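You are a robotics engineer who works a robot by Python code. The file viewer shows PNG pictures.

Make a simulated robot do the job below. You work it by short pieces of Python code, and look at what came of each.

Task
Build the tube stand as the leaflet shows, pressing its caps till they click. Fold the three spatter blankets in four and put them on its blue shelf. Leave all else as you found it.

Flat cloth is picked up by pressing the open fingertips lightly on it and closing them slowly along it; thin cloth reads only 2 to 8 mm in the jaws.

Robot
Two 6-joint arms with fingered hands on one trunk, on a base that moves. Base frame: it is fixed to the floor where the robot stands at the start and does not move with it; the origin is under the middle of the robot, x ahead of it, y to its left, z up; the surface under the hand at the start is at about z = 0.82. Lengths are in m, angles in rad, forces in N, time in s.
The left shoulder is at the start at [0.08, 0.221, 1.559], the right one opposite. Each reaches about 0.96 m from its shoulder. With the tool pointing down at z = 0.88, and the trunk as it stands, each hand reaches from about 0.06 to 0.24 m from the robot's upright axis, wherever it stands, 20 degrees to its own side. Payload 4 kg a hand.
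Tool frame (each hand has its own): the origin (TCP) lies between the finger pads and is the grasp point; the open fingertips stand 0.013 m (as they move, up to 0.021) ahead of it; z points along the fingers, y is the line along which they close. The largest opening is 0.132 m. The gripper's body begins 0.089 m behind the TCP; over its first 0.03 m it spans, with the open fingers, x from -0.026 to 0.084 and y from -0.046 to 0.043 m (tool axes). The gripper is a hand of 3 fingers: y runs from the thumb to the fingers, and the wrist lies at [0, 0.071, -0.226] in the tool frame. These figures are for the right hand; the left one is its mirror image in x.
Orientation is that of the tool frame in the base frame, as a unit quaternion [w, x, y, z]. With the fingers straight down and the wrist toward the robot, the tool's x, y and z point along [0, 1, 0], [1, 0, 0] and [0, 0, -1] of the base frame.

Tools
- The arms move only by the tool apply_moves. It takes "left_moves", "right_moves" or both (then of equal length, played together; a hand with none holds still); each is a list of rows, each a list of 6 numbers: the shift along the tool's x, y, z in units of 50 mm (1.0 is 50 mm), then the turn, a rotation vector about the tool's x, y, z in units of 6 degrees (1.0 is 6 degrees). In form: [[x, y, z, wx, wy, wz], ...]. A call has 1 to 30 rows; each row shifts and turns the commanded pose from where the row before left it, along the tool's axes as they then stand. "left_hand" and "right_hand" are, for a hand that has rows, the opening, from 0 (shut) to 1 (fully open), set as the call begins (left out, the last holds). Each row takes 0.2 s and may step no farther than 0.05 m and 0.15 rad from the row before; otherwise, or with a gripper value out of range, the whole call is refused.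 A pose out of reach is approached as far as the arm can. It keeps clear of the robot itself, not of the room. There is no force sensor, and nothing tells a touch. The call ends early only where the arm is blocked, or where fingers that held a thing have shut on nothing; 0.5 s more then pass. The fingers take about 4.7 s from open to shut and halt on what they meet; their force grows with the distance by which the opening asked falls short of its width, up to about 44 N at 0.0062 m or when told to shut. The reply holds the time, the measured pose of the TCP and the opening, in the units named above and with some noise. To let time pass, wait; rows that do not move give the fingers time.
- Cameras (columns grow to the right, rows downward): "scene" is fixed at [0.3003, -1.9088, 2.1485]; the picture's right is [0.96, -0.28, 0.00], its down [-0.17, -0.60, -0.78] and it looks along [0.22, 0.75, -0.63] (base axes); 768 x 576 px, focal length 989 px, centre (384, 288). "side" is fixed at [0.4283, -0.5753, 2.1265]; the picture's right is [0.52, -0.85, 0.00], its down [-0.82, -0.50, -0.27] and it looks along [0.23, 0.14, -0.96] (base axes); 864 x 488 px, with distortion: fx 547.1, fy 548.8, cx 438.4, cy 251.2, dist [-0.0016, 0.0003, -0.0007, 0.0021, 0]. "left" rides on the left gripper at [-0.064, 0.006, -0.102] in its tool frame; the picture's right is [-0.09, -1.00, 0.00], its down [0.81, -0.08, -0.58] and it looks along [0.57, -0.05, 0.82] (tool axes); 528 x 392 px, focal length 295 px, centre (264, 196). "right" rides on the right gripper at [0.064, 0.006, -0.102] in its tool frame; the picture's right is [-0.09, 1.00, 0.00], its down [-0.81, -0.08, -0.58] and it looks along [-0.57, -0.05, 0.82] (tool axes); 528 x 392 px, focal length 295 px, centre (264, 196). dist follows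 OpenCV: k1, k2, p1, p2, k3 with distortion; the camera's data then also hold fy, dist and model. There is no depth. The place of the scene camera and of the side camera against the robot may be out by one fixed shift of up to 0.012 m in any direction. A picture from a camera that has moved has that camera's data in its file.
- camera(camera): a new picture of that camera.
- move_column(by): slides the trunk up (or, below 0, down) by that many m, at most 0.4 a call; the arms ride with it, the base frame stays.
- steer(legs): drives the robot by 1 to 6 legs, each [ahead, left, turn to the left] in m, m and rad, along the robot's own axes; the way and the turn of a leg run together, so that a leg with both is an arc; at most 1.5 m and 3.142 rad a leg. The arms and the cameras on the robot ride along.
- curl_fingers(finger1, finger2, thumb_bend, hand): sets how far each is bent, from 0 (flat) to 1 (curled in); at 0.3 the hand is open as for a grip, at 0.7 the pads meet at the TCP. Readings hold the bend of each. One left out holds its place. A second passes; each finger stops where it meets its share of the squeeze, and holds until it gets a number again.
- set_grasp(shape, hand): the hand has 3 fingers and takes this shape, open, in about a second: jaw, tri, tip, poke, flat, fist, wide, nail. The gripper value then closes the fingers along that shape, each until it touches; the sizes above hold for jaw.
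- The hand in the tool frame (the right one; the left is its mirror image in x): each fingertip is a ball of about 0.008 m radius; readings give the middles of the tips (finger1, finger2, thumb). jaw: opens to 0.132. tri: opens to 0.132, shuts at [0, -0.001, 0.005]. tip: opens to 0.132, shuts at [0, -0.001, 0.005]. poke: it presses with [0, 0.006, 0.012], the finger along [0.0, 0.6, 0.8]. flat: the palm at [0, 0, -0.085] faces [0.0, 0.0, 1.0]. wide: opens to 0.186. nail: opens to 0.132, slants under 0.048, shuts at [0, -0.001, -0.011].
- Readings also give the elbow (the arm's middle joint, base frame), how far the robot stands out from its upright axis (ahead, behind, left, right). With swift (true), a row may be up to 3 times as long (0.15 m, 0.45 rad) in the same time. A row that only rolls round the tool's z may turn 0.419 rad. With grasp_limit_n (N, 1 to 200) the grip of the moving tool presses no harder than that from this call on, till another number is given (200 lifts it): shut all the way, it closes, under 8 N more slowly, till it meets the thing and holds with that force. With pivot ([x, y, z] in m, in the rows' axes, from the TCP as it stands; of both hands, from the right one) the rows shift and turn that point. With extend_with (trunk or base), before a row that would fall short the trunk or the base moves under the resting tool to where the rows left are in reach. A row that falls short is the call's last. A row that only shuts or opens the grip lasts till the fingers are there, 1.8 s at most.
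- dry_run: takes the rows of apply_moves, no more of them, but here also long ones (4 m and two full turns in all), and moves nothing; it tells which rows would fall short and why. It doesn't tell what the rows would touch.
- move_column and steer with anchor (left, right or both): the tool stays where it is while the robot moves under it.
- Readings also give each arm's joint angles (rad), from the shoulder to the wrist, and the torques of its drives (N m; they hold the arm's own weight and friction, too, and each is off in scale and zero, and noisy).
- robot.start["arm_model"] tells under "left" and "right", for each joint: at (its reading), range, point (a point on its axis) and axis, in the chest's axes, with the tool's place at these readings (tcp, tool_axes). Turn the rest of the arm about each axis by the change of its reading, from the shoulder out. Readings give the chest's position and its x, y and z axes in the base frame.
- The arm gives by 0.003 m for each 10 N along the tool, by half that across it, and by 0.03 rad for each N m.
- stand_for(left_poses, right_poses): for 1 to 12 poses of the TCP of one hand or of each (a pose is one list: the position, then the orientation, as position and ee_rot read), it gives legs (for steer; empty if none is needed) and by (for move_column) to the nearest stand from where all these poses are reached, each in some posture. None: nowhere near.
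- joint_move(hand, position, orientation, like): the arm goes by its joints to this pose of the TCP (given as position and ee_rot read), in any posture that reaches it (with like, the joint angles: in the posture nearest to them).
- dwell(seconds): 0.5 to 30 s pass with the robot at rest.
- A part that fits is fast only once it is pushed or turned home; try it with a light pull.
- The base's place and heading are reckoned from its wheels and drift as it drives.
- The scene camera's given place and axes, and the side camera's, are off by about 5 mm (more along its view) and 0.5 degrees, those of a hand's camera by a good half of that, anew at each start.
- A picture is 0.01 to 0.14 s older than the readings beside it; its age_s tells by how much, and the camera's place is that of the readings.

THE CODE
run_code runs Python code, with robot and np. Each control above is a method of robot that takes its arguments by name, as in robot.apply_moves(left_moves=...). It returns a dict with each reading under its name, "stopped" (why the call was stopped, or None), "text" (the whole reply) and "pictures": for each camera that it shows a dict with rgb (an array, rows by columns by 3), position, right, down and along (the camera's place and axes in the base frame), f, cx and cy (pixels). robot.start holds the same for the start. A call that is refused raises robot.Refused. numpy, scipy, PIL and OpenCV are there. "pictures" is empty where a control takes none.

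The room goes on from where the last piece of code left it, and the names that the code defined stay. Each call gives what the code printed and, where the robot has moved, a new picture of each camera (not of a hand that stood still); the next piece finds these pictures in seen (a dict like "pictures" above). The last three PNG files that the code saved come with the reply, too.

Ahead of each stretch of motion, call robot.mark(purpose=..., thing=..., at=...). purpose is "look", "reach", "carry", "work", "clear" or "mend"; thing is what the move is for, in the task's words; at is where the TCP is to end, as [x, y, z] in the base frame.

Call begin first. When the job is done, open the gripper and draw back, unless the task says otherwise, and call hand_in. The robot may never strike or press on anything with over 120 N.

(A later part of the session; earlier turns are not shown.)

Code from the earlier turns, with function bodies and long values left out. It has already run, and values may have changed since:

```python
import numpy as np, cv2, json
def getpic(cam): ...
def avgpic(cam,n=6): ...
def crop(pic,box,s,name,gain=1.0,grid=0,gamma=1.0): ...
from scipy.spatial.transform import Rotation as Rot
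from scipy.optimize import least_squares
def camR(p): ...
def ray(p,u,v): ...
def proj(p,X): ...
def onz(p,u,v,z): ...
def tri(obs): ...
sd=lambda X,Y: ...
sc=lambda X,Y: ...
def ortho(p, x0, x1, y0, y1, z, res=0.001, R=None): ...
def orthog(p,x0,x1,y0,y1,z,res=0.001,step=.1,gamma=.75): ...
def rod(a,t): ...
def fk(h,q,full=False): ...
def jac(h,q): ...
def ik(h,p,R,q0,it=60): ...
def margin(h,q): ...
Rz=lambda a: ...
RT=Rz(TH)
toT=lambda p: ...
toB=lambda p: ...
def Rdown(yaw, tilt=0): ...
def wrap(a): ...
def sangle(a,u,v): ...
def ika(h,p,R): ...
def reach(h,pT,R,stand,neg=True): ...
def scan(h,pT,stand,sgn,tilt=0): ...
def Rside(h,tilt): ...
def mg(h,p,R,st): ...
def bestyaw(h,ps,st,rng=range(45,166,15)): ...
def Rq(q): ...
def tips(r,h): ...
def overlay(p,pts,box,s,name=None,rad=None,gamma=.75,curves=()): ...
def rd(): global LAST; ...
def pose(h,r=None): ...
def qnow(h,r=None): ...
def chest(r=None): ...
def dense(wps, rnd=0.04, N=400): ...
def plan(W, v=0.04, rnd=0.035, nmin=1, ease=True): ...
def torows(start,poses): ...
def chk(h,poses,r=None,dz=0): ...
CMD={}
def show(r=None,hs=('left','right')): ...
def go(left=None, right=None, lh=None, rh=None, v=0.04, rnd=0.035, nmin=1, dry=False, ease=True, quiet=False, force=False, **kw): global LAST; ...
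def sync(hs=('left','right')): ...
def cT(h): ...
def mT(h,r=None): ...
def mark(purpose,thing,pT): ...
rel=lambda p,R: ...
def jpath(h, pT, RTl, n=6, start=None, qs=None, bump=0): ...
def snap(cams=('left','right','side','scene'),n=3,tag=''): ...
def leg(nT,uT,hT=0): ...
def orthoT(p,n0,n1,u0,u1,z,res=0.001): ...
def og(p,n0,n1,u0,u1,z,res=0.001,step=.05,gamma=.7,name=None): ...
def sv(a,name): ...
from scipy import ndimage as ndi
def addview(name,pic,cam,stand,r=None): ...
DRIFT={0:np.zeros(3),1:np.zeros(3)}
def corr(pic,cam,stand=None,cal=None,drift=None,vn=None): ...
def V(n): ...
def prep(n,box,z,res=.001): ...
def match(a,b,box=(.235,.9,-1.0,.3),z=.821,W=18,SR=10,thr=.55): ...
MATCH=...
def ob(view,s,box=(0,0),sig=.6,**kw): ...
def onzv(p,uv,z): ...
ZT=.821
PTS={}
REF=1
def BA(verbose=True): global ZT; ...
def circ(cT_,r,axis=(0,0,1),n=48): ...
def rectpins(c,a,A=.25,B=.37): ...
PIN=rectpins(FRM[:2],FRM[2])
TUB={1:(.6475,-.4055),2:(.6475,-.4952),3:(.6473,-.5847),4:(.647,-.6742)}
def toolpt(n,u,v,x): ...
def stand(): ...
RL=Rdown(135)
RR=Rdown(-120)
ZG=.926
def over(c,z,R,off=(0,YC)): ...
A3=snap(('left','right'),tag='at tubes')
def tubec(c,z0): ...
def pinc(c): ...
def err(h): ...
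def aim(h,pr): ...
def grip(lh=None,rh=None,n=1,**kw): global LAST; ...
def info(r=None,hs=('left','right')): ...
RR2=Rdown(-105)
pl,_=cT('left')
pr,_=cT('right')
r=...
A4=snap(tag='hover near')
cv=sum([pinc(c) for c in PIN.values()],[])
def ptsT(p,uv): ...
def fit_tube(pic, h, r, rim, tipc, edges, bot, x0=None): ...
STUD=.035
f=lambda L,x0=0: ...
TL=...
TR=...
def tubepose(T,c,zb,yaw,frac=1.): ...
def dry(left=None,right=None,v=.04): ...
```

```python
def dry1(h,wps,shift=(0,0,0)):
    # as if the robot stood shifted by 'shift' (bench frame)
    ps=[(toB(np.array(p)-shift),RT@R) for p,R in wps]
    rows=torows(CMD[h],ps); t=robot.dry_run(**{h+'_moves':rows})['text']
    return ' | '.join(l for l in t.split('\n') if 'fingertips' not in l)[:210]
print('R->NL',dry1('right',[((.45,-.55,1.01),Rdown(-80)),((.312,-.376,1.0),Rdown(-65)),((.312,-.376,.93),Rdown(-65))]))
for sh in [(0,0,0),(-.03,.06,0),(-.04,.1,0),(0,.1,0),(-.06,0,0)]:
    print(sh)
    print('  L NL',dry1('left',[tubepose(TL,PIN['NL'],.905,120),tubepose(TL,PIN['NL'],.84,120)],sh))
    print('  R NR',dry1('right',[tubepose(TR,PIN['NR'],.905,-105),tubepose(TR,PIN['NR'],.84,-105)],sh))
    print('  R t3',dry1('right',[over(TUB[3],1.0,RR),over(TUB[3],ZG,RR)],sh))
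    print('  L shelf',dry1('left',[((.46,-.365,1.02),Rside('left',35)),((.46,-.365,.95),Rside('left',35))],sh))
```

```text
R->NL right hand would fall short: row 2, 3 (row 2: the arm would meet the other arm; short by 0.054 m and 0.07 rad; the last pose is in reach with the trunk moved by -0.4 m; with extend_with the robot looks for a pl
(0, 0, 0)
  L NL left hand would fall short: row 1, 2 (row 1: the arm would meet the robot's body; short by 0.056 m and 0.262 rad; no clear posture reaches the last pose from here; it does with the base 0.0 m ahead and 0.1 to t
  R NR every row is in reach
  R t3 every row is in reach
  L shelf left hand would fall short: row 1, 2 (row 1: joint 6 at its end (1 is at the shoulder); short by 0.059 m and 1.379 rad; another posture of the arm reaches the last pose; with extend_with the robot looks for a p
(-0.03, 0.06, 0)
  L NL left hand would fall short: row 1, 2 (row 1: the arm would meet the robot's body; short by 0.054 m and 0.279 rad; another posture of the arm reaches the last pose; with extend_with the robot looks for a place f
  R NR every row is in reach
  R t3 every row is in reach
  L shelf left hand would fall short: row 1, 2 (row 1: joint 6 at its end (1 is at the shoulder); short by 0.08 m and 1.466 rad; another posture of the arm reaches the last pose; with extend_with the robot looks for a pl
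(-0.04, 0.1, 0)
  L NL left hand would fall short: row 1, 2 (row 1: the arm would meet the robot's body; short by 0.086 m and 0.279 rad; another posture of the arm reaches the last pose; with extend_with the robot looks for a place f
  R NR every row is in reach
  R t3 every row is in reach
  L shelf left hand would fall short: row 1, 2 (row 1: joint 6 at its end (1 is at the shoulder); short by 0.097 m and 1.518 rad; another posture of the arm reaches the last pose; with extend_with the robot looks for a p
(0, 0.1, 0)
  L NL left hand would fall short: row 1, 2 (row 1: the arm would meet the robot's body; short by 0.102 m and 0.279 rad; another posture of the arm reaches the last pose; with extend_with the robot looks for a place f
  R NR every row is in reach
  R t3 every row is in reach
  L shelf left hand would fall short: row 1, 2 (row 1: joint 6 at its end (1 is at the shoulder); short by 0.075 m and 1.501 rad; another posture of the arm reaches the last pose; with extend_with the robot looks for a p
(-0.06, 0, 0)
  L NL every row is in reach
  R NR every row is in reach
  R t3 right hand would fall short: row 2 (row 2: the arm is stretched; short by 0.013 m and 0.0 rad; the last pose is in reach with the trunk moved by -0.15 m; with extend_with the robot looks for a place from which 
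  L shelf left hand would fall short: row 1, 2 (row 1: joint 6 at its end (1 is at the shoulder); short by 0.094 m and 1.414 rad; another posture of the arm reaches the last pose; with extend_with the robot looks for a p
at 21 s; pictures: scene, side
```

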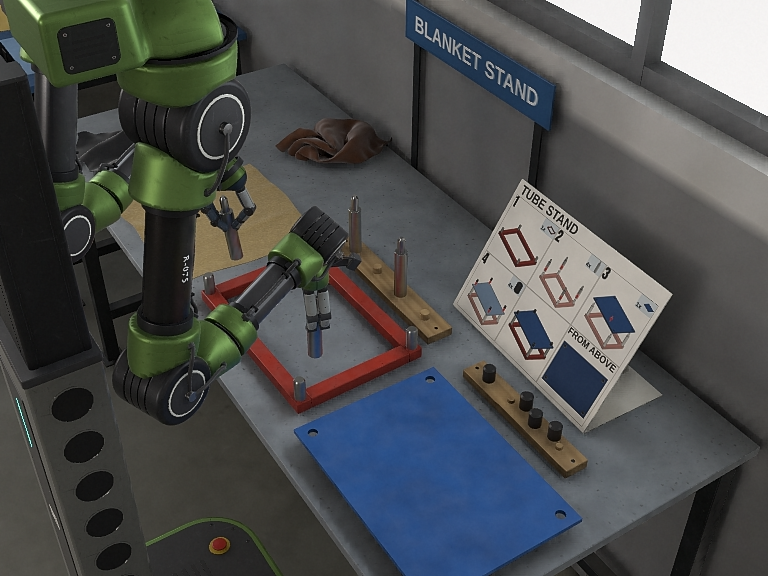

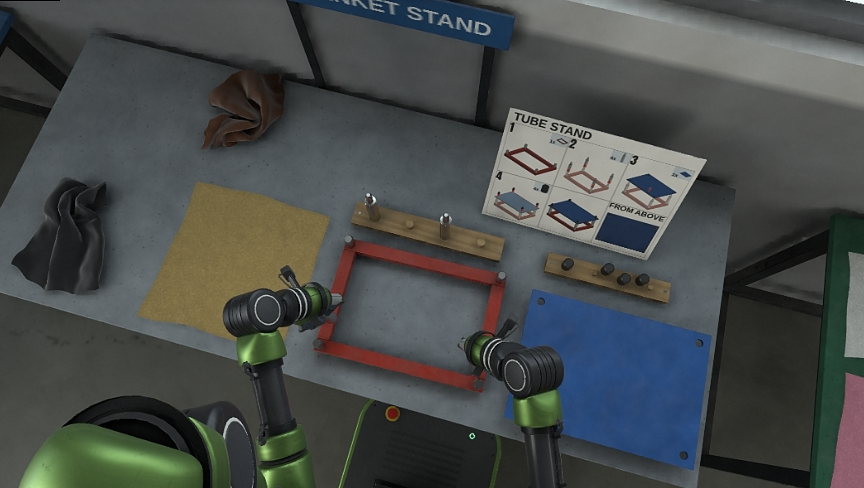

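```python
def elbowclear(h,q):
    e=fk(h,q,True)[2][2]; dx=max(0,e[0]+.07); dy=max(0,abs(e[1])-.095); return np.hypot(dx,dy)
print('now',elbowclear('left',qnow('left')),elbowclear('right',qnow('right')))
for dn in (.05,.06):
    st=list(stand()); st[0]-=dn
    for yaw in (105,120,135): print(dn,yaw,[(round(elbowclear('left',q),3),round(margin('left',q),2)) for q in [reach('left',*tubepose(TL,PIN['NL'],z,yaw),st) for z in(.905,.84)]])
mark('carry','tubes',(*PIN['NL'],1.01))
r=robot.steer(legs=[[-.058,0,0]]); LAST=r; sync(); show(); info(); print(stand())
A5=snap(tag='hover near 2')
DRIFT[2]=np.zeros(3)
addview('L3',A3['left'],'left',1,A3['r']); addview('R3',A3['right'],'right',1,A3['r'])
addview('L4',A4['left'],'left',1,A4['r']); addview('R4',A4['right'],'right',1,A4['r'])
addview('L5',A5['left'],'left',2,A5['r']); addview('R5',A5['right'],'right',2,A5['r'])
def addmatches(prs,box=(.235,.9,-1.0,.3)):
    for a,b in prs:
        m=match(a,b,box,ZT)
        if len(m)<3: print(a,b,len(m)); continue
        d=np.array([x[5] for x in m]); md=np.median(d,0); k=np.linalg.norm(d-md,axis=1)<.002
        print(a,b,len(m),k.sum(),np.round(1000*md[:2],2),np.round(1000*d[k].std(0)[:2],2))
        if k.sum()>=3: MATCH.extend(x for x,kk in zip(m,k) if kk)
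addmatches([('L4','R0'),('R4','R0'),('L4','D0'),('R4','D0'),('L5','R0'),('R5','R0'),('L5','L4'),('R5','R4'),('L5','D0'),('R5','D0'),('L3','D0'),('R3','D0')])
```

```text
now 0.07317838422780377 0.17150428753794522
0.05 105 [(np.float64(0.098), np.float64(0.19)), (np.float64(0.099), np.float64(0.35))]
0.05 120 [(np.float64(0.089), np.float64(0.34)), (np.float64(0.091), np.float64(0.5))]
0.05 135 [(np.float64(0.082), np.float64(0.4)), (np.float64(0.084), np.float64(0.6))]
0.06 105 [(np.float64(0.107), np.float64(0.19)), (np.float64(0.108), np.float64(0.35))]
0.06 120 [(np.float64(0.098), np.float64(0.35)), (np.float64(0.099), np.float64(0.5))]
0.06 135 [(np.float64(0.091), np.float64(0.42)), (np.float64(0.093), np.float64(0.61))]
left T[ 0.3035 -0.3958  1.0118] w0.0179 err(mm) [0. 0. 0.] rot(deg) [0. 0. 0.]
right T[ 0.3035 -0.7366  1.0116] w0.0191 err(mm) [0. 0. 0.] rot(deg) [0. 0. 0.]
left tips [[-0.012, 0.0179, 0.0047], [0.0115, 0.0035, 0.0023], [0.0006, -0.0149, 0.0017]] tq [1.28, 0.73, -0.96, 5.58, 0.5, 0.2, -0.11]
right tips [[0.0115, 0.0154, 0.0041], [-0.0117, 0.0171, 0.0045], [0.0004, -0.0138, 0.0038]] tq [0.25, 3.26, 0.9, 8.11, 0.53, 0.11, -0.12]
(np.float64(-0.019713791499976284), np.float64(-0.6706224693705807), np.float64(-0.0004886680750757488), np.float64(1.5592))
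L4 R0 87 87 [0.05 1.3 ] [0.17 0.15]
R4 R0 47 47 [0.09 1.17] [0.09 0.24]
L4 D0 92 92 [0.05 1.19] [0.2  0.22]
R4 D0 50 50 [0.12 1.17] [0.2  0.23]
L5 R0 61 61 [-2.09  0.33] [0.16 0.22]
R5 R0 11 11 [-2.4   1.58] [0.2 0.3]
L5 L4 47 47 [-2.09 -0.94] [0.17 0.28]
R5 R4 13 13 [-2.5   0.45] [0.19 0.22]
L5 D0 62 62 [-2.07  0.38] [0.22 0.23]
R5 D0 13 13 [-2.52  1.69] [0.29 0.46]
L3 D0 47 47 [-0.03  0.8 ] [0.27 0.2 ]
R3 D0 68 68 [-0.28  0.86] [0.32 0.37]
at 23 s; pictures: scene, right, left, side
```

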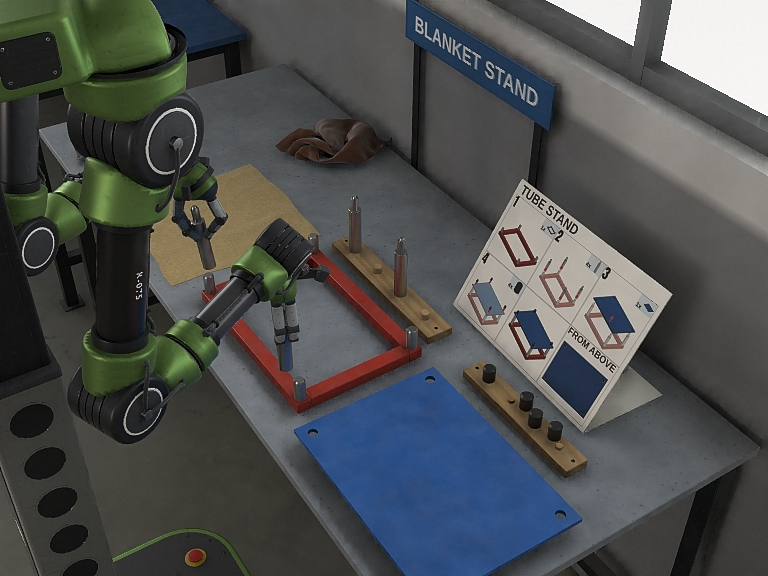

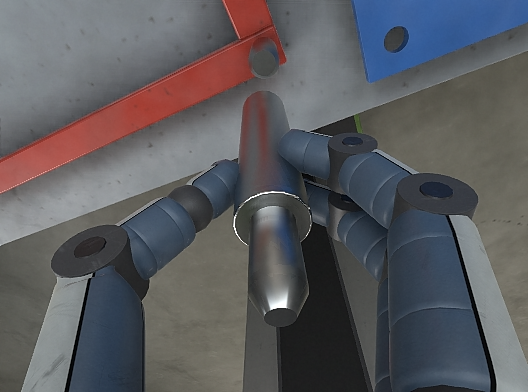

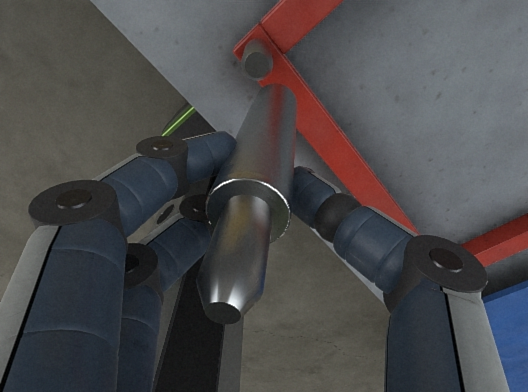

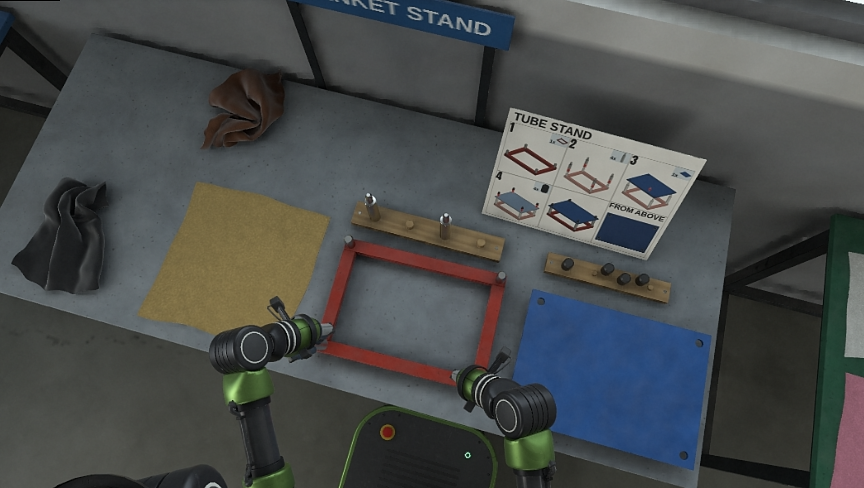

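```python
def setref(s):
    global REF
    REF=s; DRIFT[s]=np.zeros(3)
setref(2)
ob('L4',4,(164,20),pinNL=(127,396)); ob('L3',2,t2=(496,655)); ob('R3',2,t4=(531,1411-784))
BA(False)
def tubecontour(s,a,o):
    e1=(o-s)-a*((o-s)@a); d=np.linalg.norm(e1); e1/=d; e2=np.cross(a,e1); segs=[]
    ring=lambda c,r,t0,t1,n:[c+r*(np.cos(t)*e1+np.sin(t)*e2) for t in np.linspace(t0,t1,n)]
    for g in(-1,1):
        t=g*np.arccos(.0135/d); segs.append([s+a*l+.0135*(np.cos(t)*e1+np.sin(t)*e2) for l in np.linspace(.004,.105,16)])
        t=g*np.arccos(.008/d); segs.append([s-a*l+.008*(np.cos(t)*e1+np.sin(t)*e2) for l in np.linspace(.009,.024,8)])
    segs.append(ring(s+a*.11,.0135,-1.3,1.3,14)); segs.append(ring(s,.0133,-2,2,26)); segs.append(ring(s-a*STUD,.004,-3,3,20))
    return [np.array(x) for x in segs]
def edgefit(pic,contour,x0,scale,ranges=(9,6,4,2.5,2),prior=None):
    img=ndi.gaussian_filter(np.log(pic['rgb'].astype(float)+12),(.7,.7,0)); x=np.array(x0,float)
    def uvn(x):
        U=[];N=[]
        for sg in contour(x):
            uv=proj(pic,sg); t=np.gradient(uv,axis=0); t/=np.linalg.norm(t,axis=1)[:,None]+1e-9; U.append(uv); N.append(t[:,::-1]*[1,-1])
        return np.vstack(U),np.vstack(N)
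    for R_ in ranges:
        U,N=uvn(x); ts=np.arange(-R_-.5,R_+.51,.25); S=U[:,None]+ts[None,:,None]*N[:,None]-.5
        val=np.stack([ndi.map_coordinates(img[...,c],[S[...,1],S[...,0]],order=1,mode='nearest') for c in range(3)],-1)
        g=np.linalg.norm(val[:,4:]-val[:,:-4],axis=2); tt=ts[2:-2]; g2=g*np.exp(-.5*(tt/R_)**2); k=g2.argmax(1); w=np.clip(g[np.arange(len(k)),k]/.12,0,1)
        w*=(U[:,0]>2)&(U[:,1]>2)&(U[:,0]<img.shape[1]-2)&(U[:,1]<img.shape[0]-2)
        E=U+tt[k][:,None]*N
        def res(x):
            e=((uvn(x)[0]-E)*N).sum(1)*w
            return e if prior is None else np.r_[e,(x-prior[0])/prior[1]]
        s=least_squares(res,x,loss='cauchy',f_scale=max(.5,R_/4),x_scale=scale); x=s.x
    return x,np.median(np.abs(s.fun))
def autotube(pic,h,r,T0,multi=True):
    p,R=pose(h,r); c=corr(pic,h); o=R.T@(c['position']-p)
    def cont(x):
        a=np.array([x[3],x[4],1.]); a/=np.linalg.norm(a); return [p+sg@R.T for sg in tubecontour(x[:3],a,o)]
    best=None
    for dy in ((0,-.04,.04) if multi else (0,)):
      for dx in ((0,-.003,.003) if multi else (0,)):
        x0=np.r_[T0[0],T0[1][:2]/T0[1][2]]+[dx,-dy*.045,0,0,dy]
        x,e=edgefit(c,cont,x0,[.001]*3+[.01]*2)
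        if best is None or e<best[1]: best=(x,e)
    x,e=best; a=np.array([x[3],x[4],1.]); a/=np.linalg.norm(a)
    bw=toT(p+R@(x[:3]+a*.11)); aw=toT(R@a)
    print(h,'sh',x[:3],'tilt',np.degrees(x[3:]).round(1),'e %.2f'%e,'| bottom T',bw,'lean deg',np.degrees(aw[:2]).round(1))
    return (x[:3],a),c,cont(x)
def tubes_now(A,Ts,pins=()):
    ims=[];out={}
    for h,T0 in Ts.items():
        out[h],c,cv=autotube(A[h],h,A['r'],T0); ims.append(overlay(c,[],(174,20,354,350),3.5,curves=cv+sum([pinc(q) for q in pins],[])))
    sv(np.hstack(ims),'a.png'); return out
for k in ('pinFL','pinFR','pinNL','pinNR','t1','t2','t3','t4'): print(k,toT(PTS[k]))
s=least_squares(lambda x:np.concatenate([(rectpins(x[:2],x[2])[k]-toT(PTS['pin'+k])[:2])*w for k,w in (('FL',3),('FR',2),('NL',2),('NR',1))]),[.44,-.56,0]); FRM=s.x; PIN=rectpins(FRM[:2],FRM[2]); print(FRM,PIN)
TT=tubes_now(A5,dict(left=TL,right=TR),PIN.values())
```

```text
ZT 0.8215248521956922 cost 72.51099092711222
left [ 0.2 -1.7  2.7] [ 0.2   0.13 -0.07]
right [ 0.7 -0.4 -1.2] [-0.2   0.03  0.14]
scene [-2.2  5.3  2.5] [ 0.05  0.27 -0.03]
side [0.8 1.  1.7] [0.21 0.14 0.19]
{0: array([ 0.0044,  0.0027, -0.0066]), 1: array([0.0023, 0.0007, 0.001 ]), 2: array([0., 0., 0.])}
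pinFL [ 0.5639 -0.3703  0.8949]
pinFR [ 0.5727 -0.7403  0.8931]
pinNL [ 0.3141 -0.3765  0.893 ]
pinNR [ 0.3232 -0.745   0.8924]
t1 [ 0.6508 -0.4059  0.9819]
t2 [ 0.6493 -0.4953  0.9854]
t3 [ 0.6502 -0.5844  0.9823]
t4 [ 0.6491 -0.6748  0.9852]
[ 0.4434 -0.5582  0.0238] {'FL': array([ 0.5639, -0.3703]), 'FR': array([ 0.5727, -0.7402]), 'NL': array([ 0.314 , -0.3763]), 'NR': array([ 0.3228, -0.7462])}
left sh [-0.0062  0.0052 -0.0262] tilt [ 0.2 -6.5] e 0.22 | bottom T [ 0.3128 -0.3969  0.9287] lean deg [ 4.5 -4.8]
right sh [-0.0066  0.0079 -0.0252] tilt [ 2.9 -3.6] e 0.22 | bottom T [ 0.3023 -0.7371  0.9272] lean deg [3.9 2.7]
at 23 s; pictures: a.png
```

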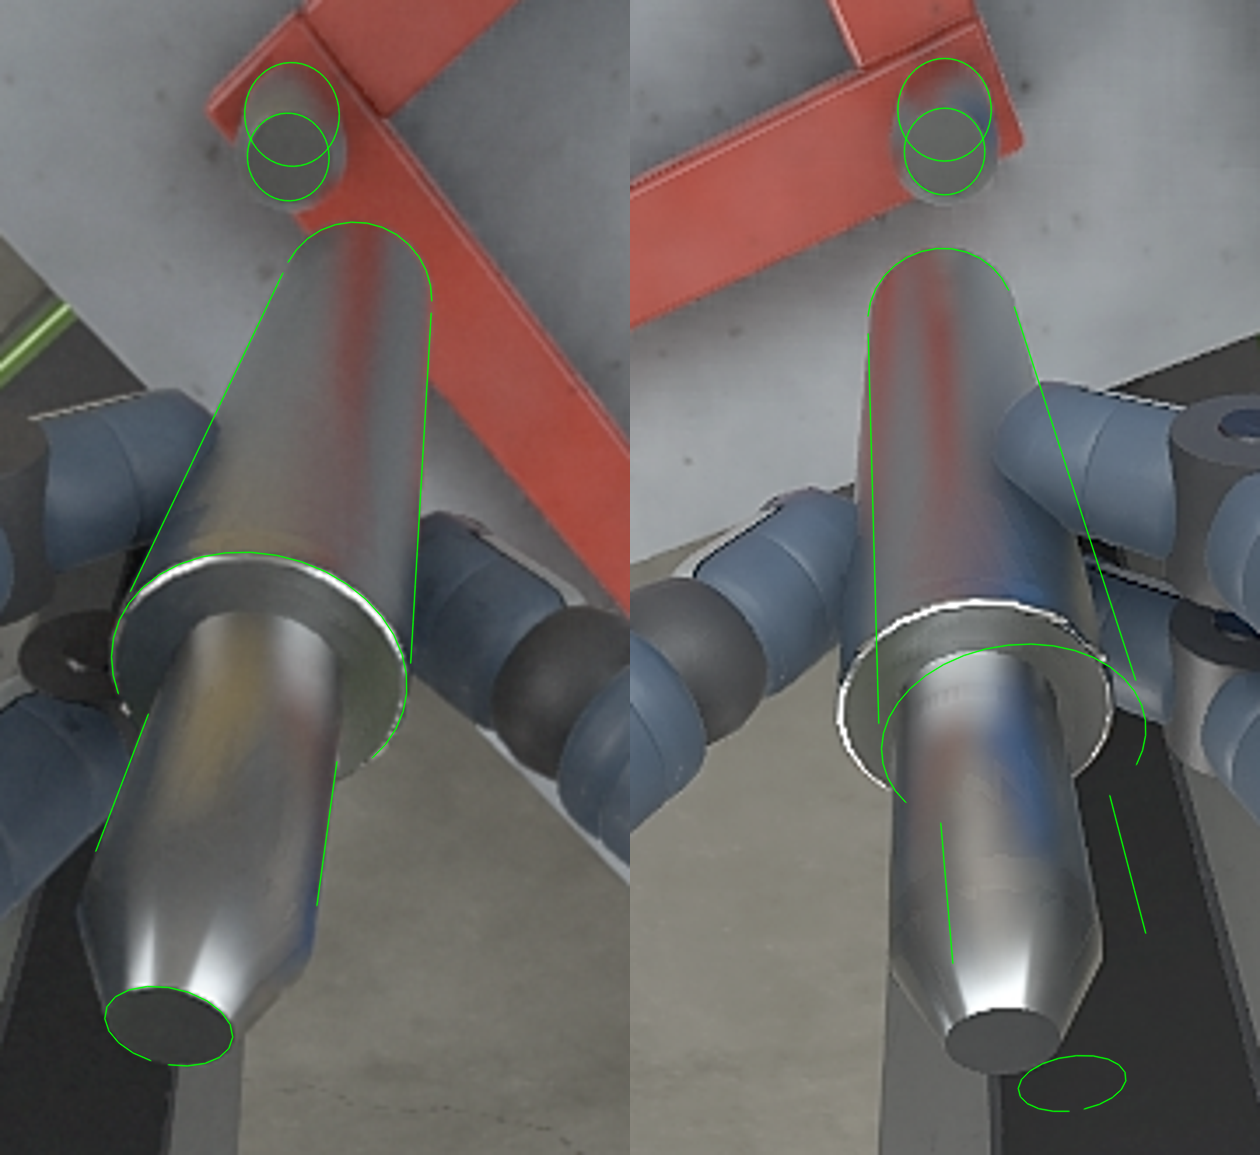

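```python
def edgescore(pic,segs):
    img=ndi.gaussian_filter(np.log(pic['rgb'].astype(float)+12),(.8,.8,0)); sc_=[]
    for sg in segs:
        uv=proj(pic,sg); t=np.gradient(uv,axis=0); t/=np.linalg.norm(t,axis=1)[:,None]+1e-9; N=t[:,::-1]*[1,-1]
        f=lambda S:np.stack([ndi.map_coordinates(img[...,c],[S[:,1]-.5,S[:,0]-.5],order=1,mode='nearest') for c in range(3)],-1)
        sc_+=list(np.clip(np.linalg.norm(f(uv+.8*N)-f(uv-.8*N),axis=1),0,.35))
    return np.mean(sc_)
def autotube(pic,h,r,T0,multi=True):
    p,R=pose(h,r); c=corr(pic,h); o=R.T@(c['position']-p)
    def cont(x):
        a=np.array([x[3],x[4],1.]); a/=np.linalg.norm(a); return [p+sg@R.T for sg in tubecontour(x[:3],a,o)]
    best=None
    for dy in ((0,-.035,.035,-.07,.07) if multi else (0,)):
      for dx in ((0,-.003,.003) if multi else (0,)):
        x0=np.r_[T0[0],T0[1][:2]/T0[1][2]]+[dx,-dy*.055,0,0,dy]
        x,e=edgefit(c,cont,x0,[.001]*3+[.01]*2); e=-edgescore(c,cont(x))
        if best is None or e<best[1]: best=(x,e)
    x,e=best; a=np.array([x[3],x[4],1.]); a/=np.linalg.norm(a)
    bw=toT(p+R@(x[:3]+a*.11)); aw=toT(R@a)
    print(h,'sh',x[:3],'tilt',np.degrees(x[3:]).round(1),'score %.2f'%-e,'| bottom T',bw,'lean deg',np.degrees(aw[:2]).round(1))
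    return (x[:3],a),c,cont(x)
TT=tubes_now(A5,dict(left=TL,right=TR),PIN.values())
```

```text
left sh [-0.0062  0.0052 -0.0262] tilt [ 0.2 -6.5] score 0.27 | bottom T [ 0.3128 -0.3969  0.9287] lean deg [ 4.5 -4.8]
right sh [-0.0011  0.0045 -0.026 ] tilt [-0.  -1.6] score 0.28 | bottom T [ 0.3022 -0.7376  0.9276] lean deg [0.6 1.6]
at 23 s; pictures: a.png
```

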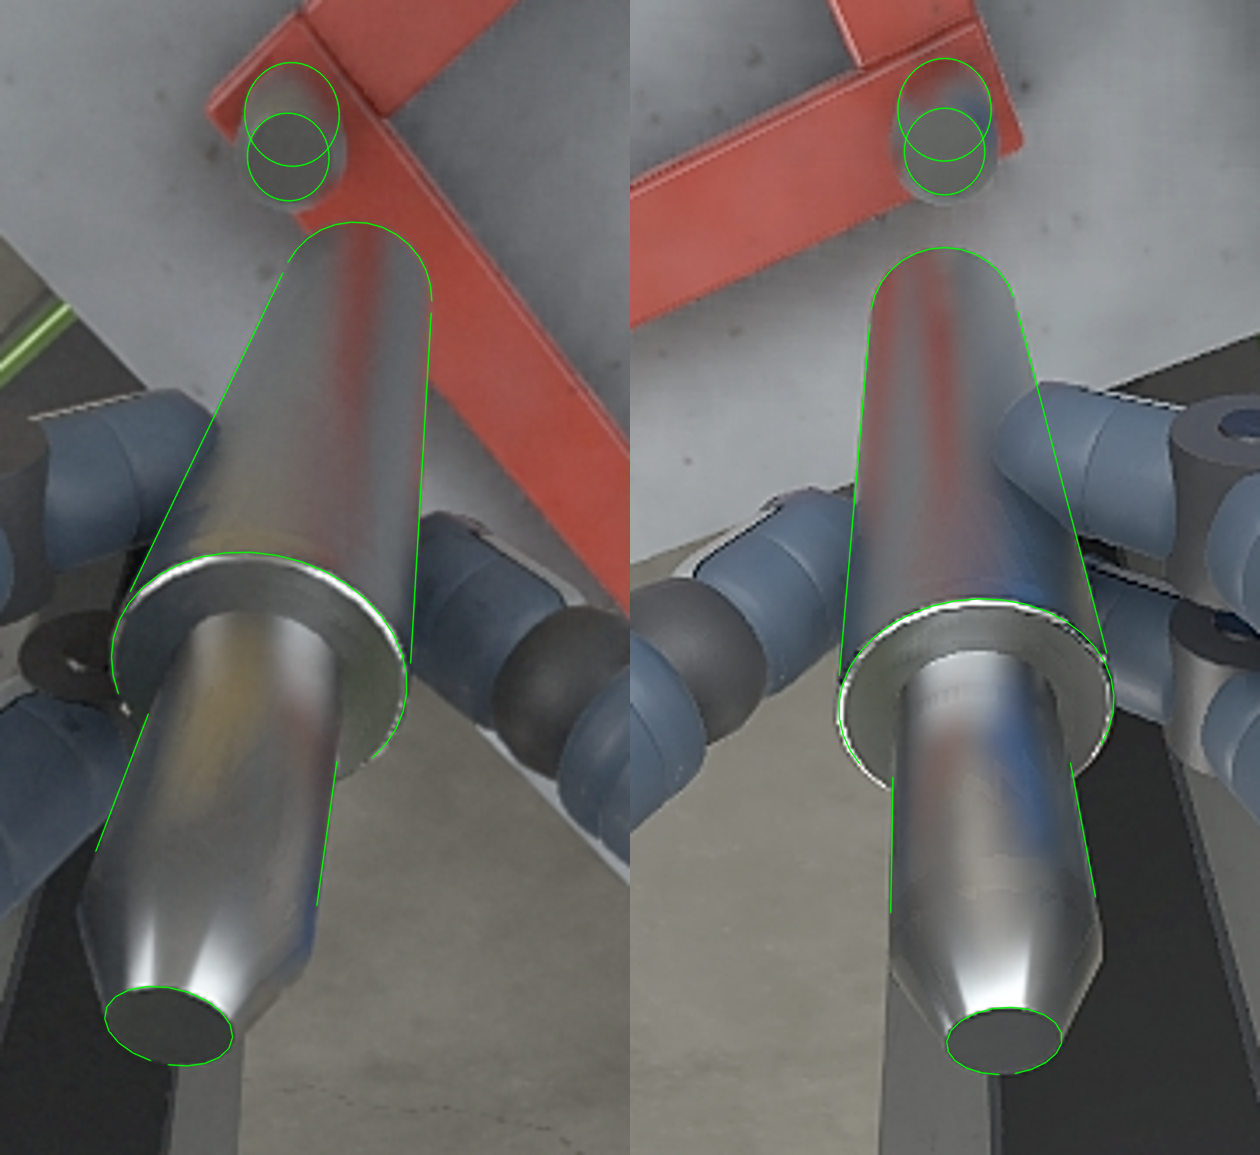

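```python
YL,YR=125,-105
r=go([tubepose(TT['left'],PIN['NL'],.912,YL),tubepose(TT['left'],PIN['NL'],.899,YL)],[tubepose(TT['right'],PIN['NR'],.912,YR),tubepose(TT['right'],PIN['NR'],.899,YR)],v=.02)
A6=snap(('left','right')); TT=tubes_now(A6,TT,PIN.values()); print(PIN['NL'],PIN['NR']); info()
```

```text
left rows 6 margin 0.36 jump 0.03 q [ 0.43 -0.36  2.1   0.57 -1.61  1.81]
right rows 6 margin 0.4 jump 0.03 q [-0.33 -0.32  2.05  0.56 -1.36  2.15]
left T[ 0.3095 -0.3815  0.9823] w0.0178 err(mm) [-0.7  0.1 -0.1] rot(deg) [0.2 0.  0.1]
right T[ 0.3245 -0.7423  0.9831] w0.0190 err(mm) [-0.3  0.5  0.2] rot(deg) [ 0.3 -0.2 -0.2]
left sh [-0.0058  0.0053 -0.0262] tilt [-0.4 -6.6] score 0.27 | bottom T [ 0.3138 -0.3755  0.899 ] lean deg [0.5 0.5]
right sh [-0.0011  0.0038 -0.0258] tilt [-0.2 -0.5] score 0.24 | bottom T [ 0.3219 -0.7465  0.899 ] lean deg [-0.3 -0.7]
[ 0.314  -0.3763] [ 0.3228 -0.7462]
left tips [[-0.012, 0.0179, 0.0047], [0.0115, 0.0035, 0.0023], [-0.0002, -0.015, 0.001]] tq [1.61, 1.45, -1.3, 5.02, 0.5, 0.22, -0.2]
right tips [[0.0115, 0.0154, 0.0041], [-0.0117, 0.0171, 0.0045], [0.0004, -0.0138, 0.0038]] tq [0.06, 3.93, 0.39, 8.37, 0.6, 0.15, -0.28]
at 24 s; pictures: scene, right, left, side, a.png
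```

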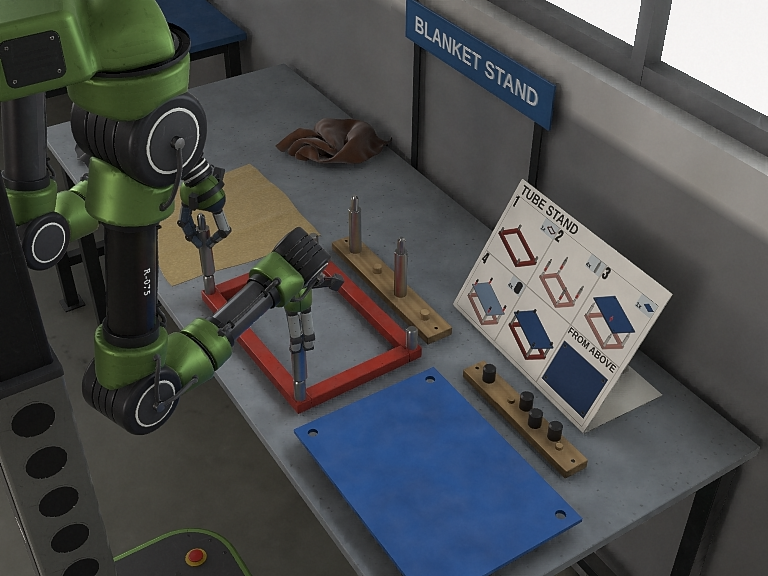

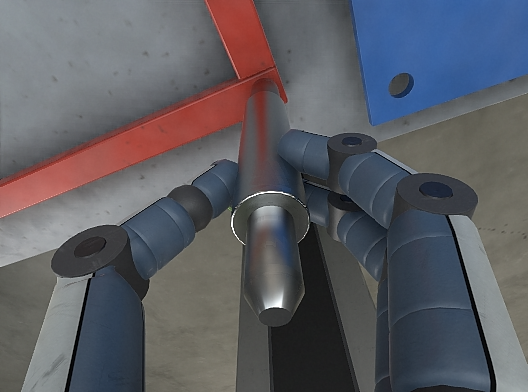

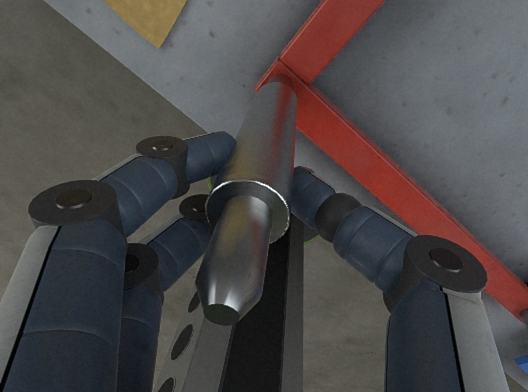

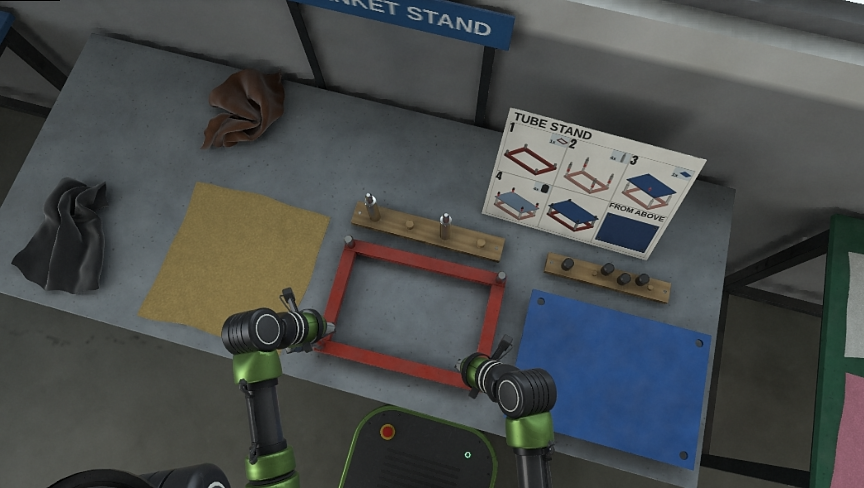

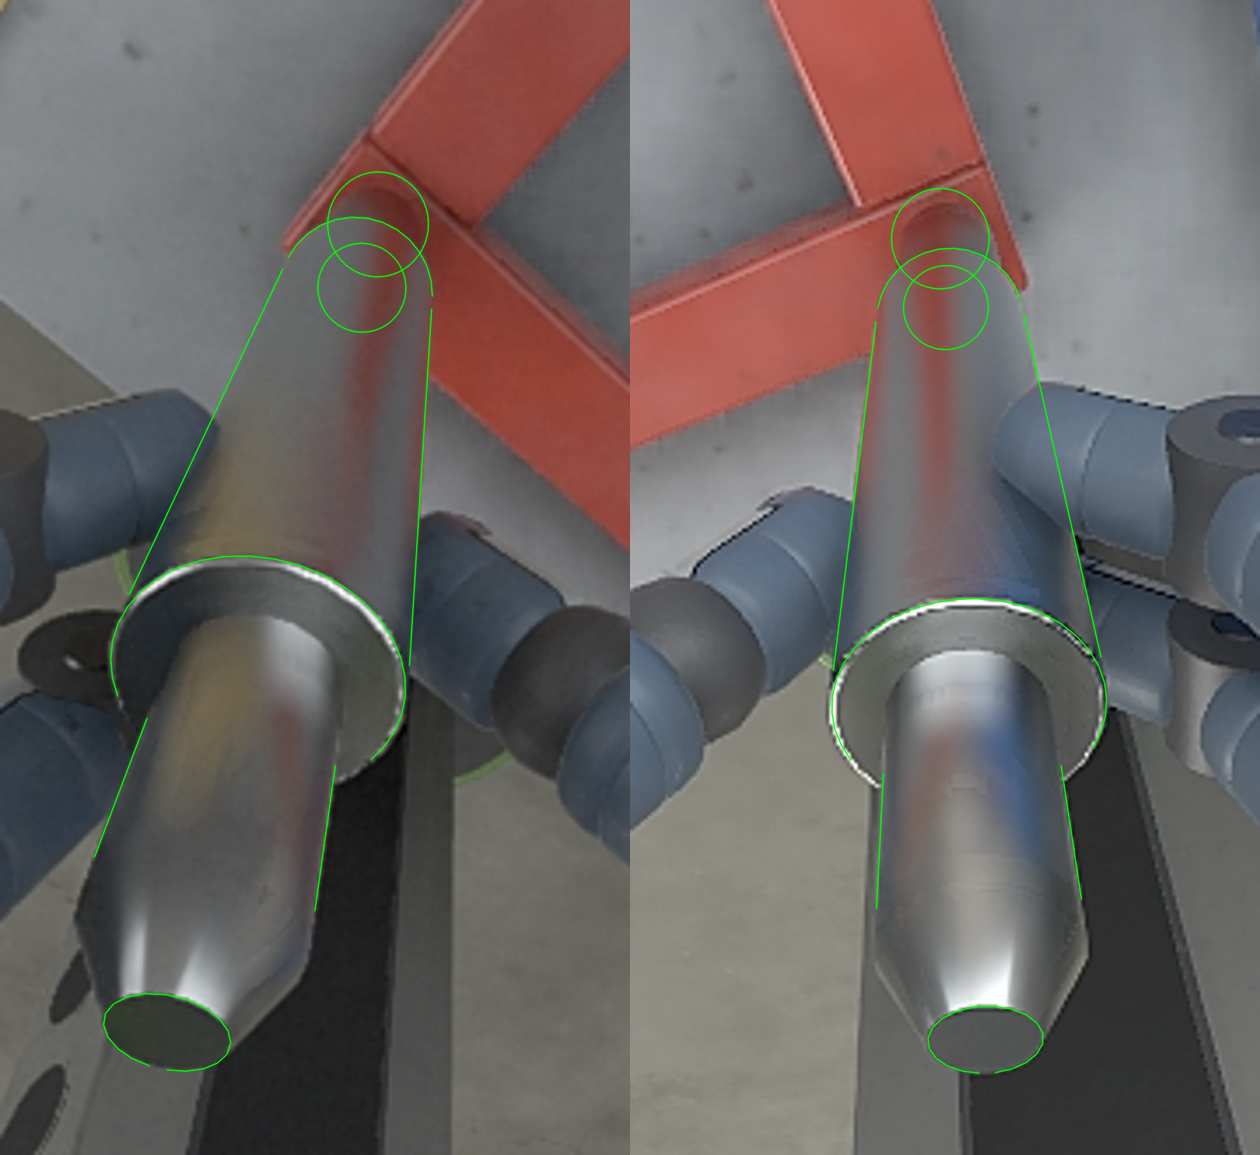

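```python
mark('work','tubes',(*PIN['NL'],.93))
r=go([aim('left',tubepose(TT['left'],PIN['NL'],z,YL)) for z in(.895,.847)],[aim('right',tubepose(TT['right'],PIN['NR'],z,YR)) for z in(.895,.847)],v=.007)
A7=snap(('left','right')); TT=tubes_now(A7,TT,PIN.values()); info()
```

```text
left rows 9 margin 0.4 jump 0.02 q [ 0.43 -0.35  1.94  0.58 -1.49  1.74]
right rows 9 margin 0.52 jump 0.02 q [-0.32 -0.32  1.9   0.6  -1.22  2.04]
left T[ 0.3092 -0.382   0.9323] w0.0179 err(mm) [-1.9 -0.4  1.9] rot(deg) [-0.1 -0.1  0.1]
right T[ 0.3236 -0.7438  0.9324] w0.0191 err(mm) [-1.6 -0.4  1.5] rot(deg) [ 0.  -0.2 -0.2]
left sh [-0.0064  0.0053 -0.0259] tilt [ 0.7 -5.6] score 0.25 | bottom T [ 0.3107 -0.3762  0.8487] lean deg [-1.3  0. ]
right sh [-0.0002  0.0039 -0.0256] tilt [-0.9  0.6] score 0.25 | bottom T [ 0.321 -0.749  0.848] lean deg [-0.7 -0.9]
left tips [[-0.012, 0.0179, 0.0047], [0.0115, 0.0035, 0.0023], [-0.0002, -0.015, 0.001]] tq [1.53, 3.19, -0.45, 4.63, 0.5, 0.89, -0.44]
right tips [[0.0115, 0.0154, 0.0041], [-0.0117, 0.0171, 0.0045], [0.0004, -0.0138, 0.0038]] tq [1.2, 5.71, 0.65, 7.77, -0.11, 0.59, -0.76]
at 26 s; pictures: scene, right, left, side, a.png
```

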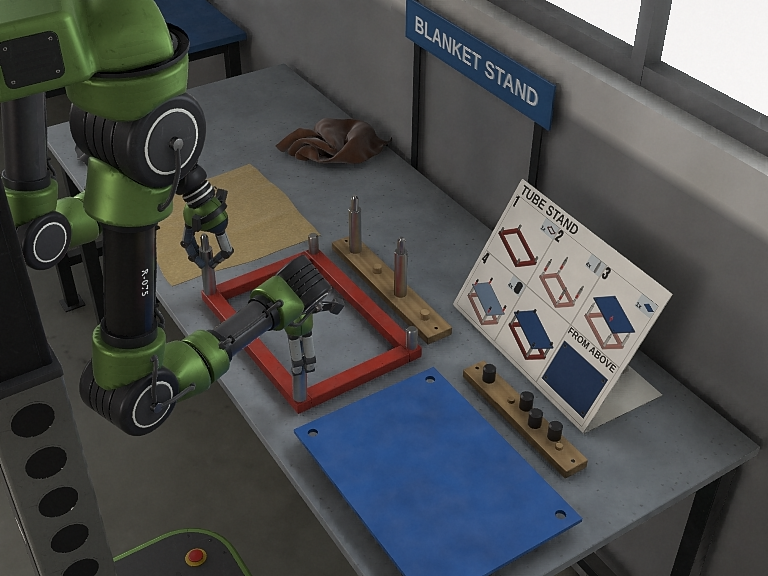

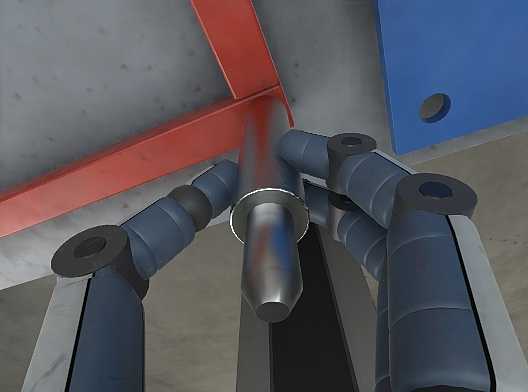

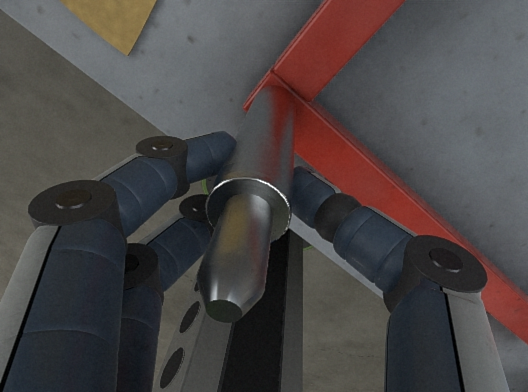

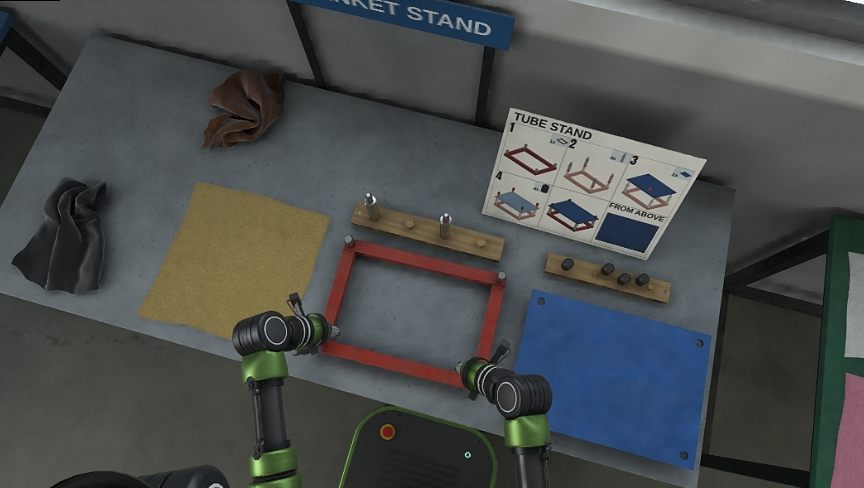

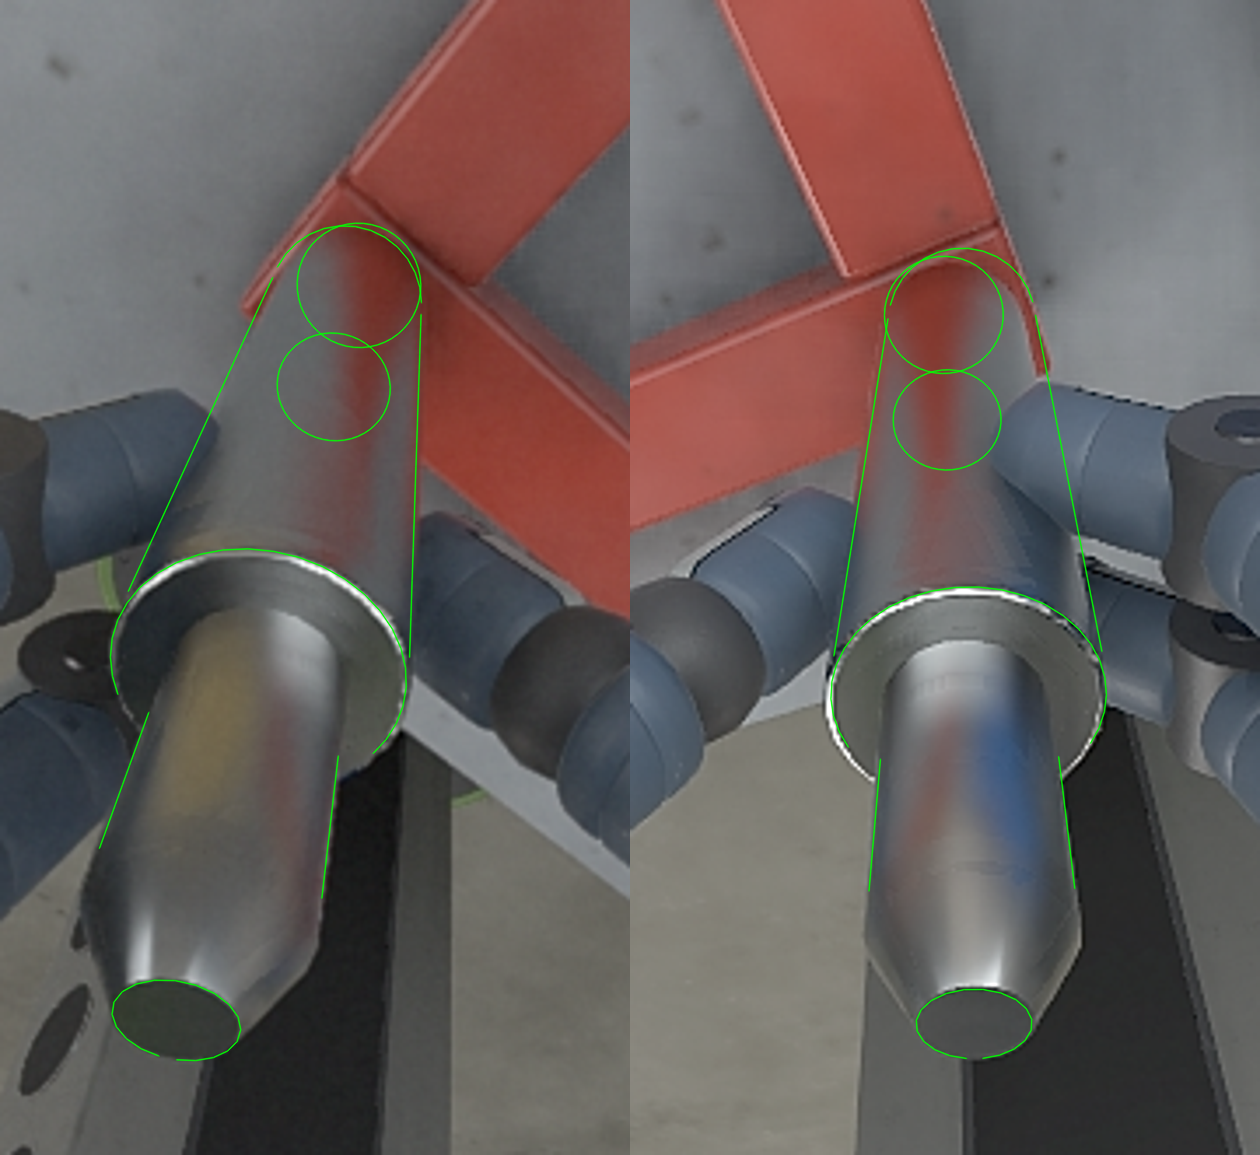

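```python
def shift(h,d): p,R=cT(h); return (p+d,R)
for dz in (.004,.004):
    r=go([shift('left',[0,0,-dz])],[shift('right',[0,0,-dz])],nmin=2,ease=False,quiet=True); show(); 
    A7=snap(('left','right'),n=2); TT=tubes_now(A7,TT,PIN.values()); info()
```

```text
left T[ 0.3093 -0.3825  0.9315] w0.0182 err(mm) [-1.9 -0.8  5.1] rot(deg) [-0.  -0.4  0.1]
right T[ 0.3236 -0.7436  0.932 ] w0.0192 err(mm) [-1.7 -0.1  5.1] rot(deg) [-0.  -0.4 -0.2]
left sh [-0.0065  0.0053 -0.0268] tilt [ 0.8 -5.5] score 0.26 | bottom T [ 0.3109 -0.3766  0.8487] lean deg [-1.2  0.1]
right sh [-0.0003  0.0038 -0.026 ] tilt [-1.   0.6] score 0.25 | bottom T [ 0.3207 -0.7487  0.8481] lean deg [-0.7 -0.9]
left tips [[-0.012, 0.0194, 0.0057], [0.0124, 0.0048, 0.0013], [-0.0002, -0.015, 0.001]] tq [1.26, 1.59, -1.11, 2.3, 0.12, 0.95, -0.42]
right tips [[0.0115, 0.0154, 0.0041], [-0.0117, 0.0171, 0.0045], [0.0004, -0.0138, 0.0038]] tq [0.77, 3.47, 0.85, 5.62, -0.37, 0.6, -0.74]
left T[ 0.3089 -0.3828  0.9308] w0.0185 err(mm) [-2.3 -1.1  8.4] rot(deg) [ 0.1 -0.6  0.1]
right T[ 0.3234 -0.7436  0.9313] w0.0195 err(mm) [-1.8 -0.1  8.4] rot(deg) [ 0.1 -0.5 -0.2]
left sh [-0.0065  0.0061 -0.0275] tilt [ 0.7 -6. ] score 0.26 | bottom T [ 0.3111 -0.3767  0.8488] lean deg [-0.7 -0. ]
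right sh [-0.0003  0.0037 -0.0266] tilt [-0.9  0.7] score 0.24 | bottom T [ 0.321  -0.7486  0.848 ] lean deg [-0.5 -0.9]
left tips [[-0.012, 0.0194, 0.0057], [0.0124, 0.0048, 0.0013], [-0.0002, -0.015, 0.001]] tq [1.41, -0.57, -0.85, 1.48, -0.16, 0.73, -0.43]
right tips [[0.0126, 0.0159, 0.0035], [-0.0128, 0.016, 0.0036], [0.0004, -0.0138, 0.0038]] tq [0.25, 0.99, 0.58, 1.72, -0.84, 0.45, -0.7]
at 28 s; pictures: scene, side, a.png
```

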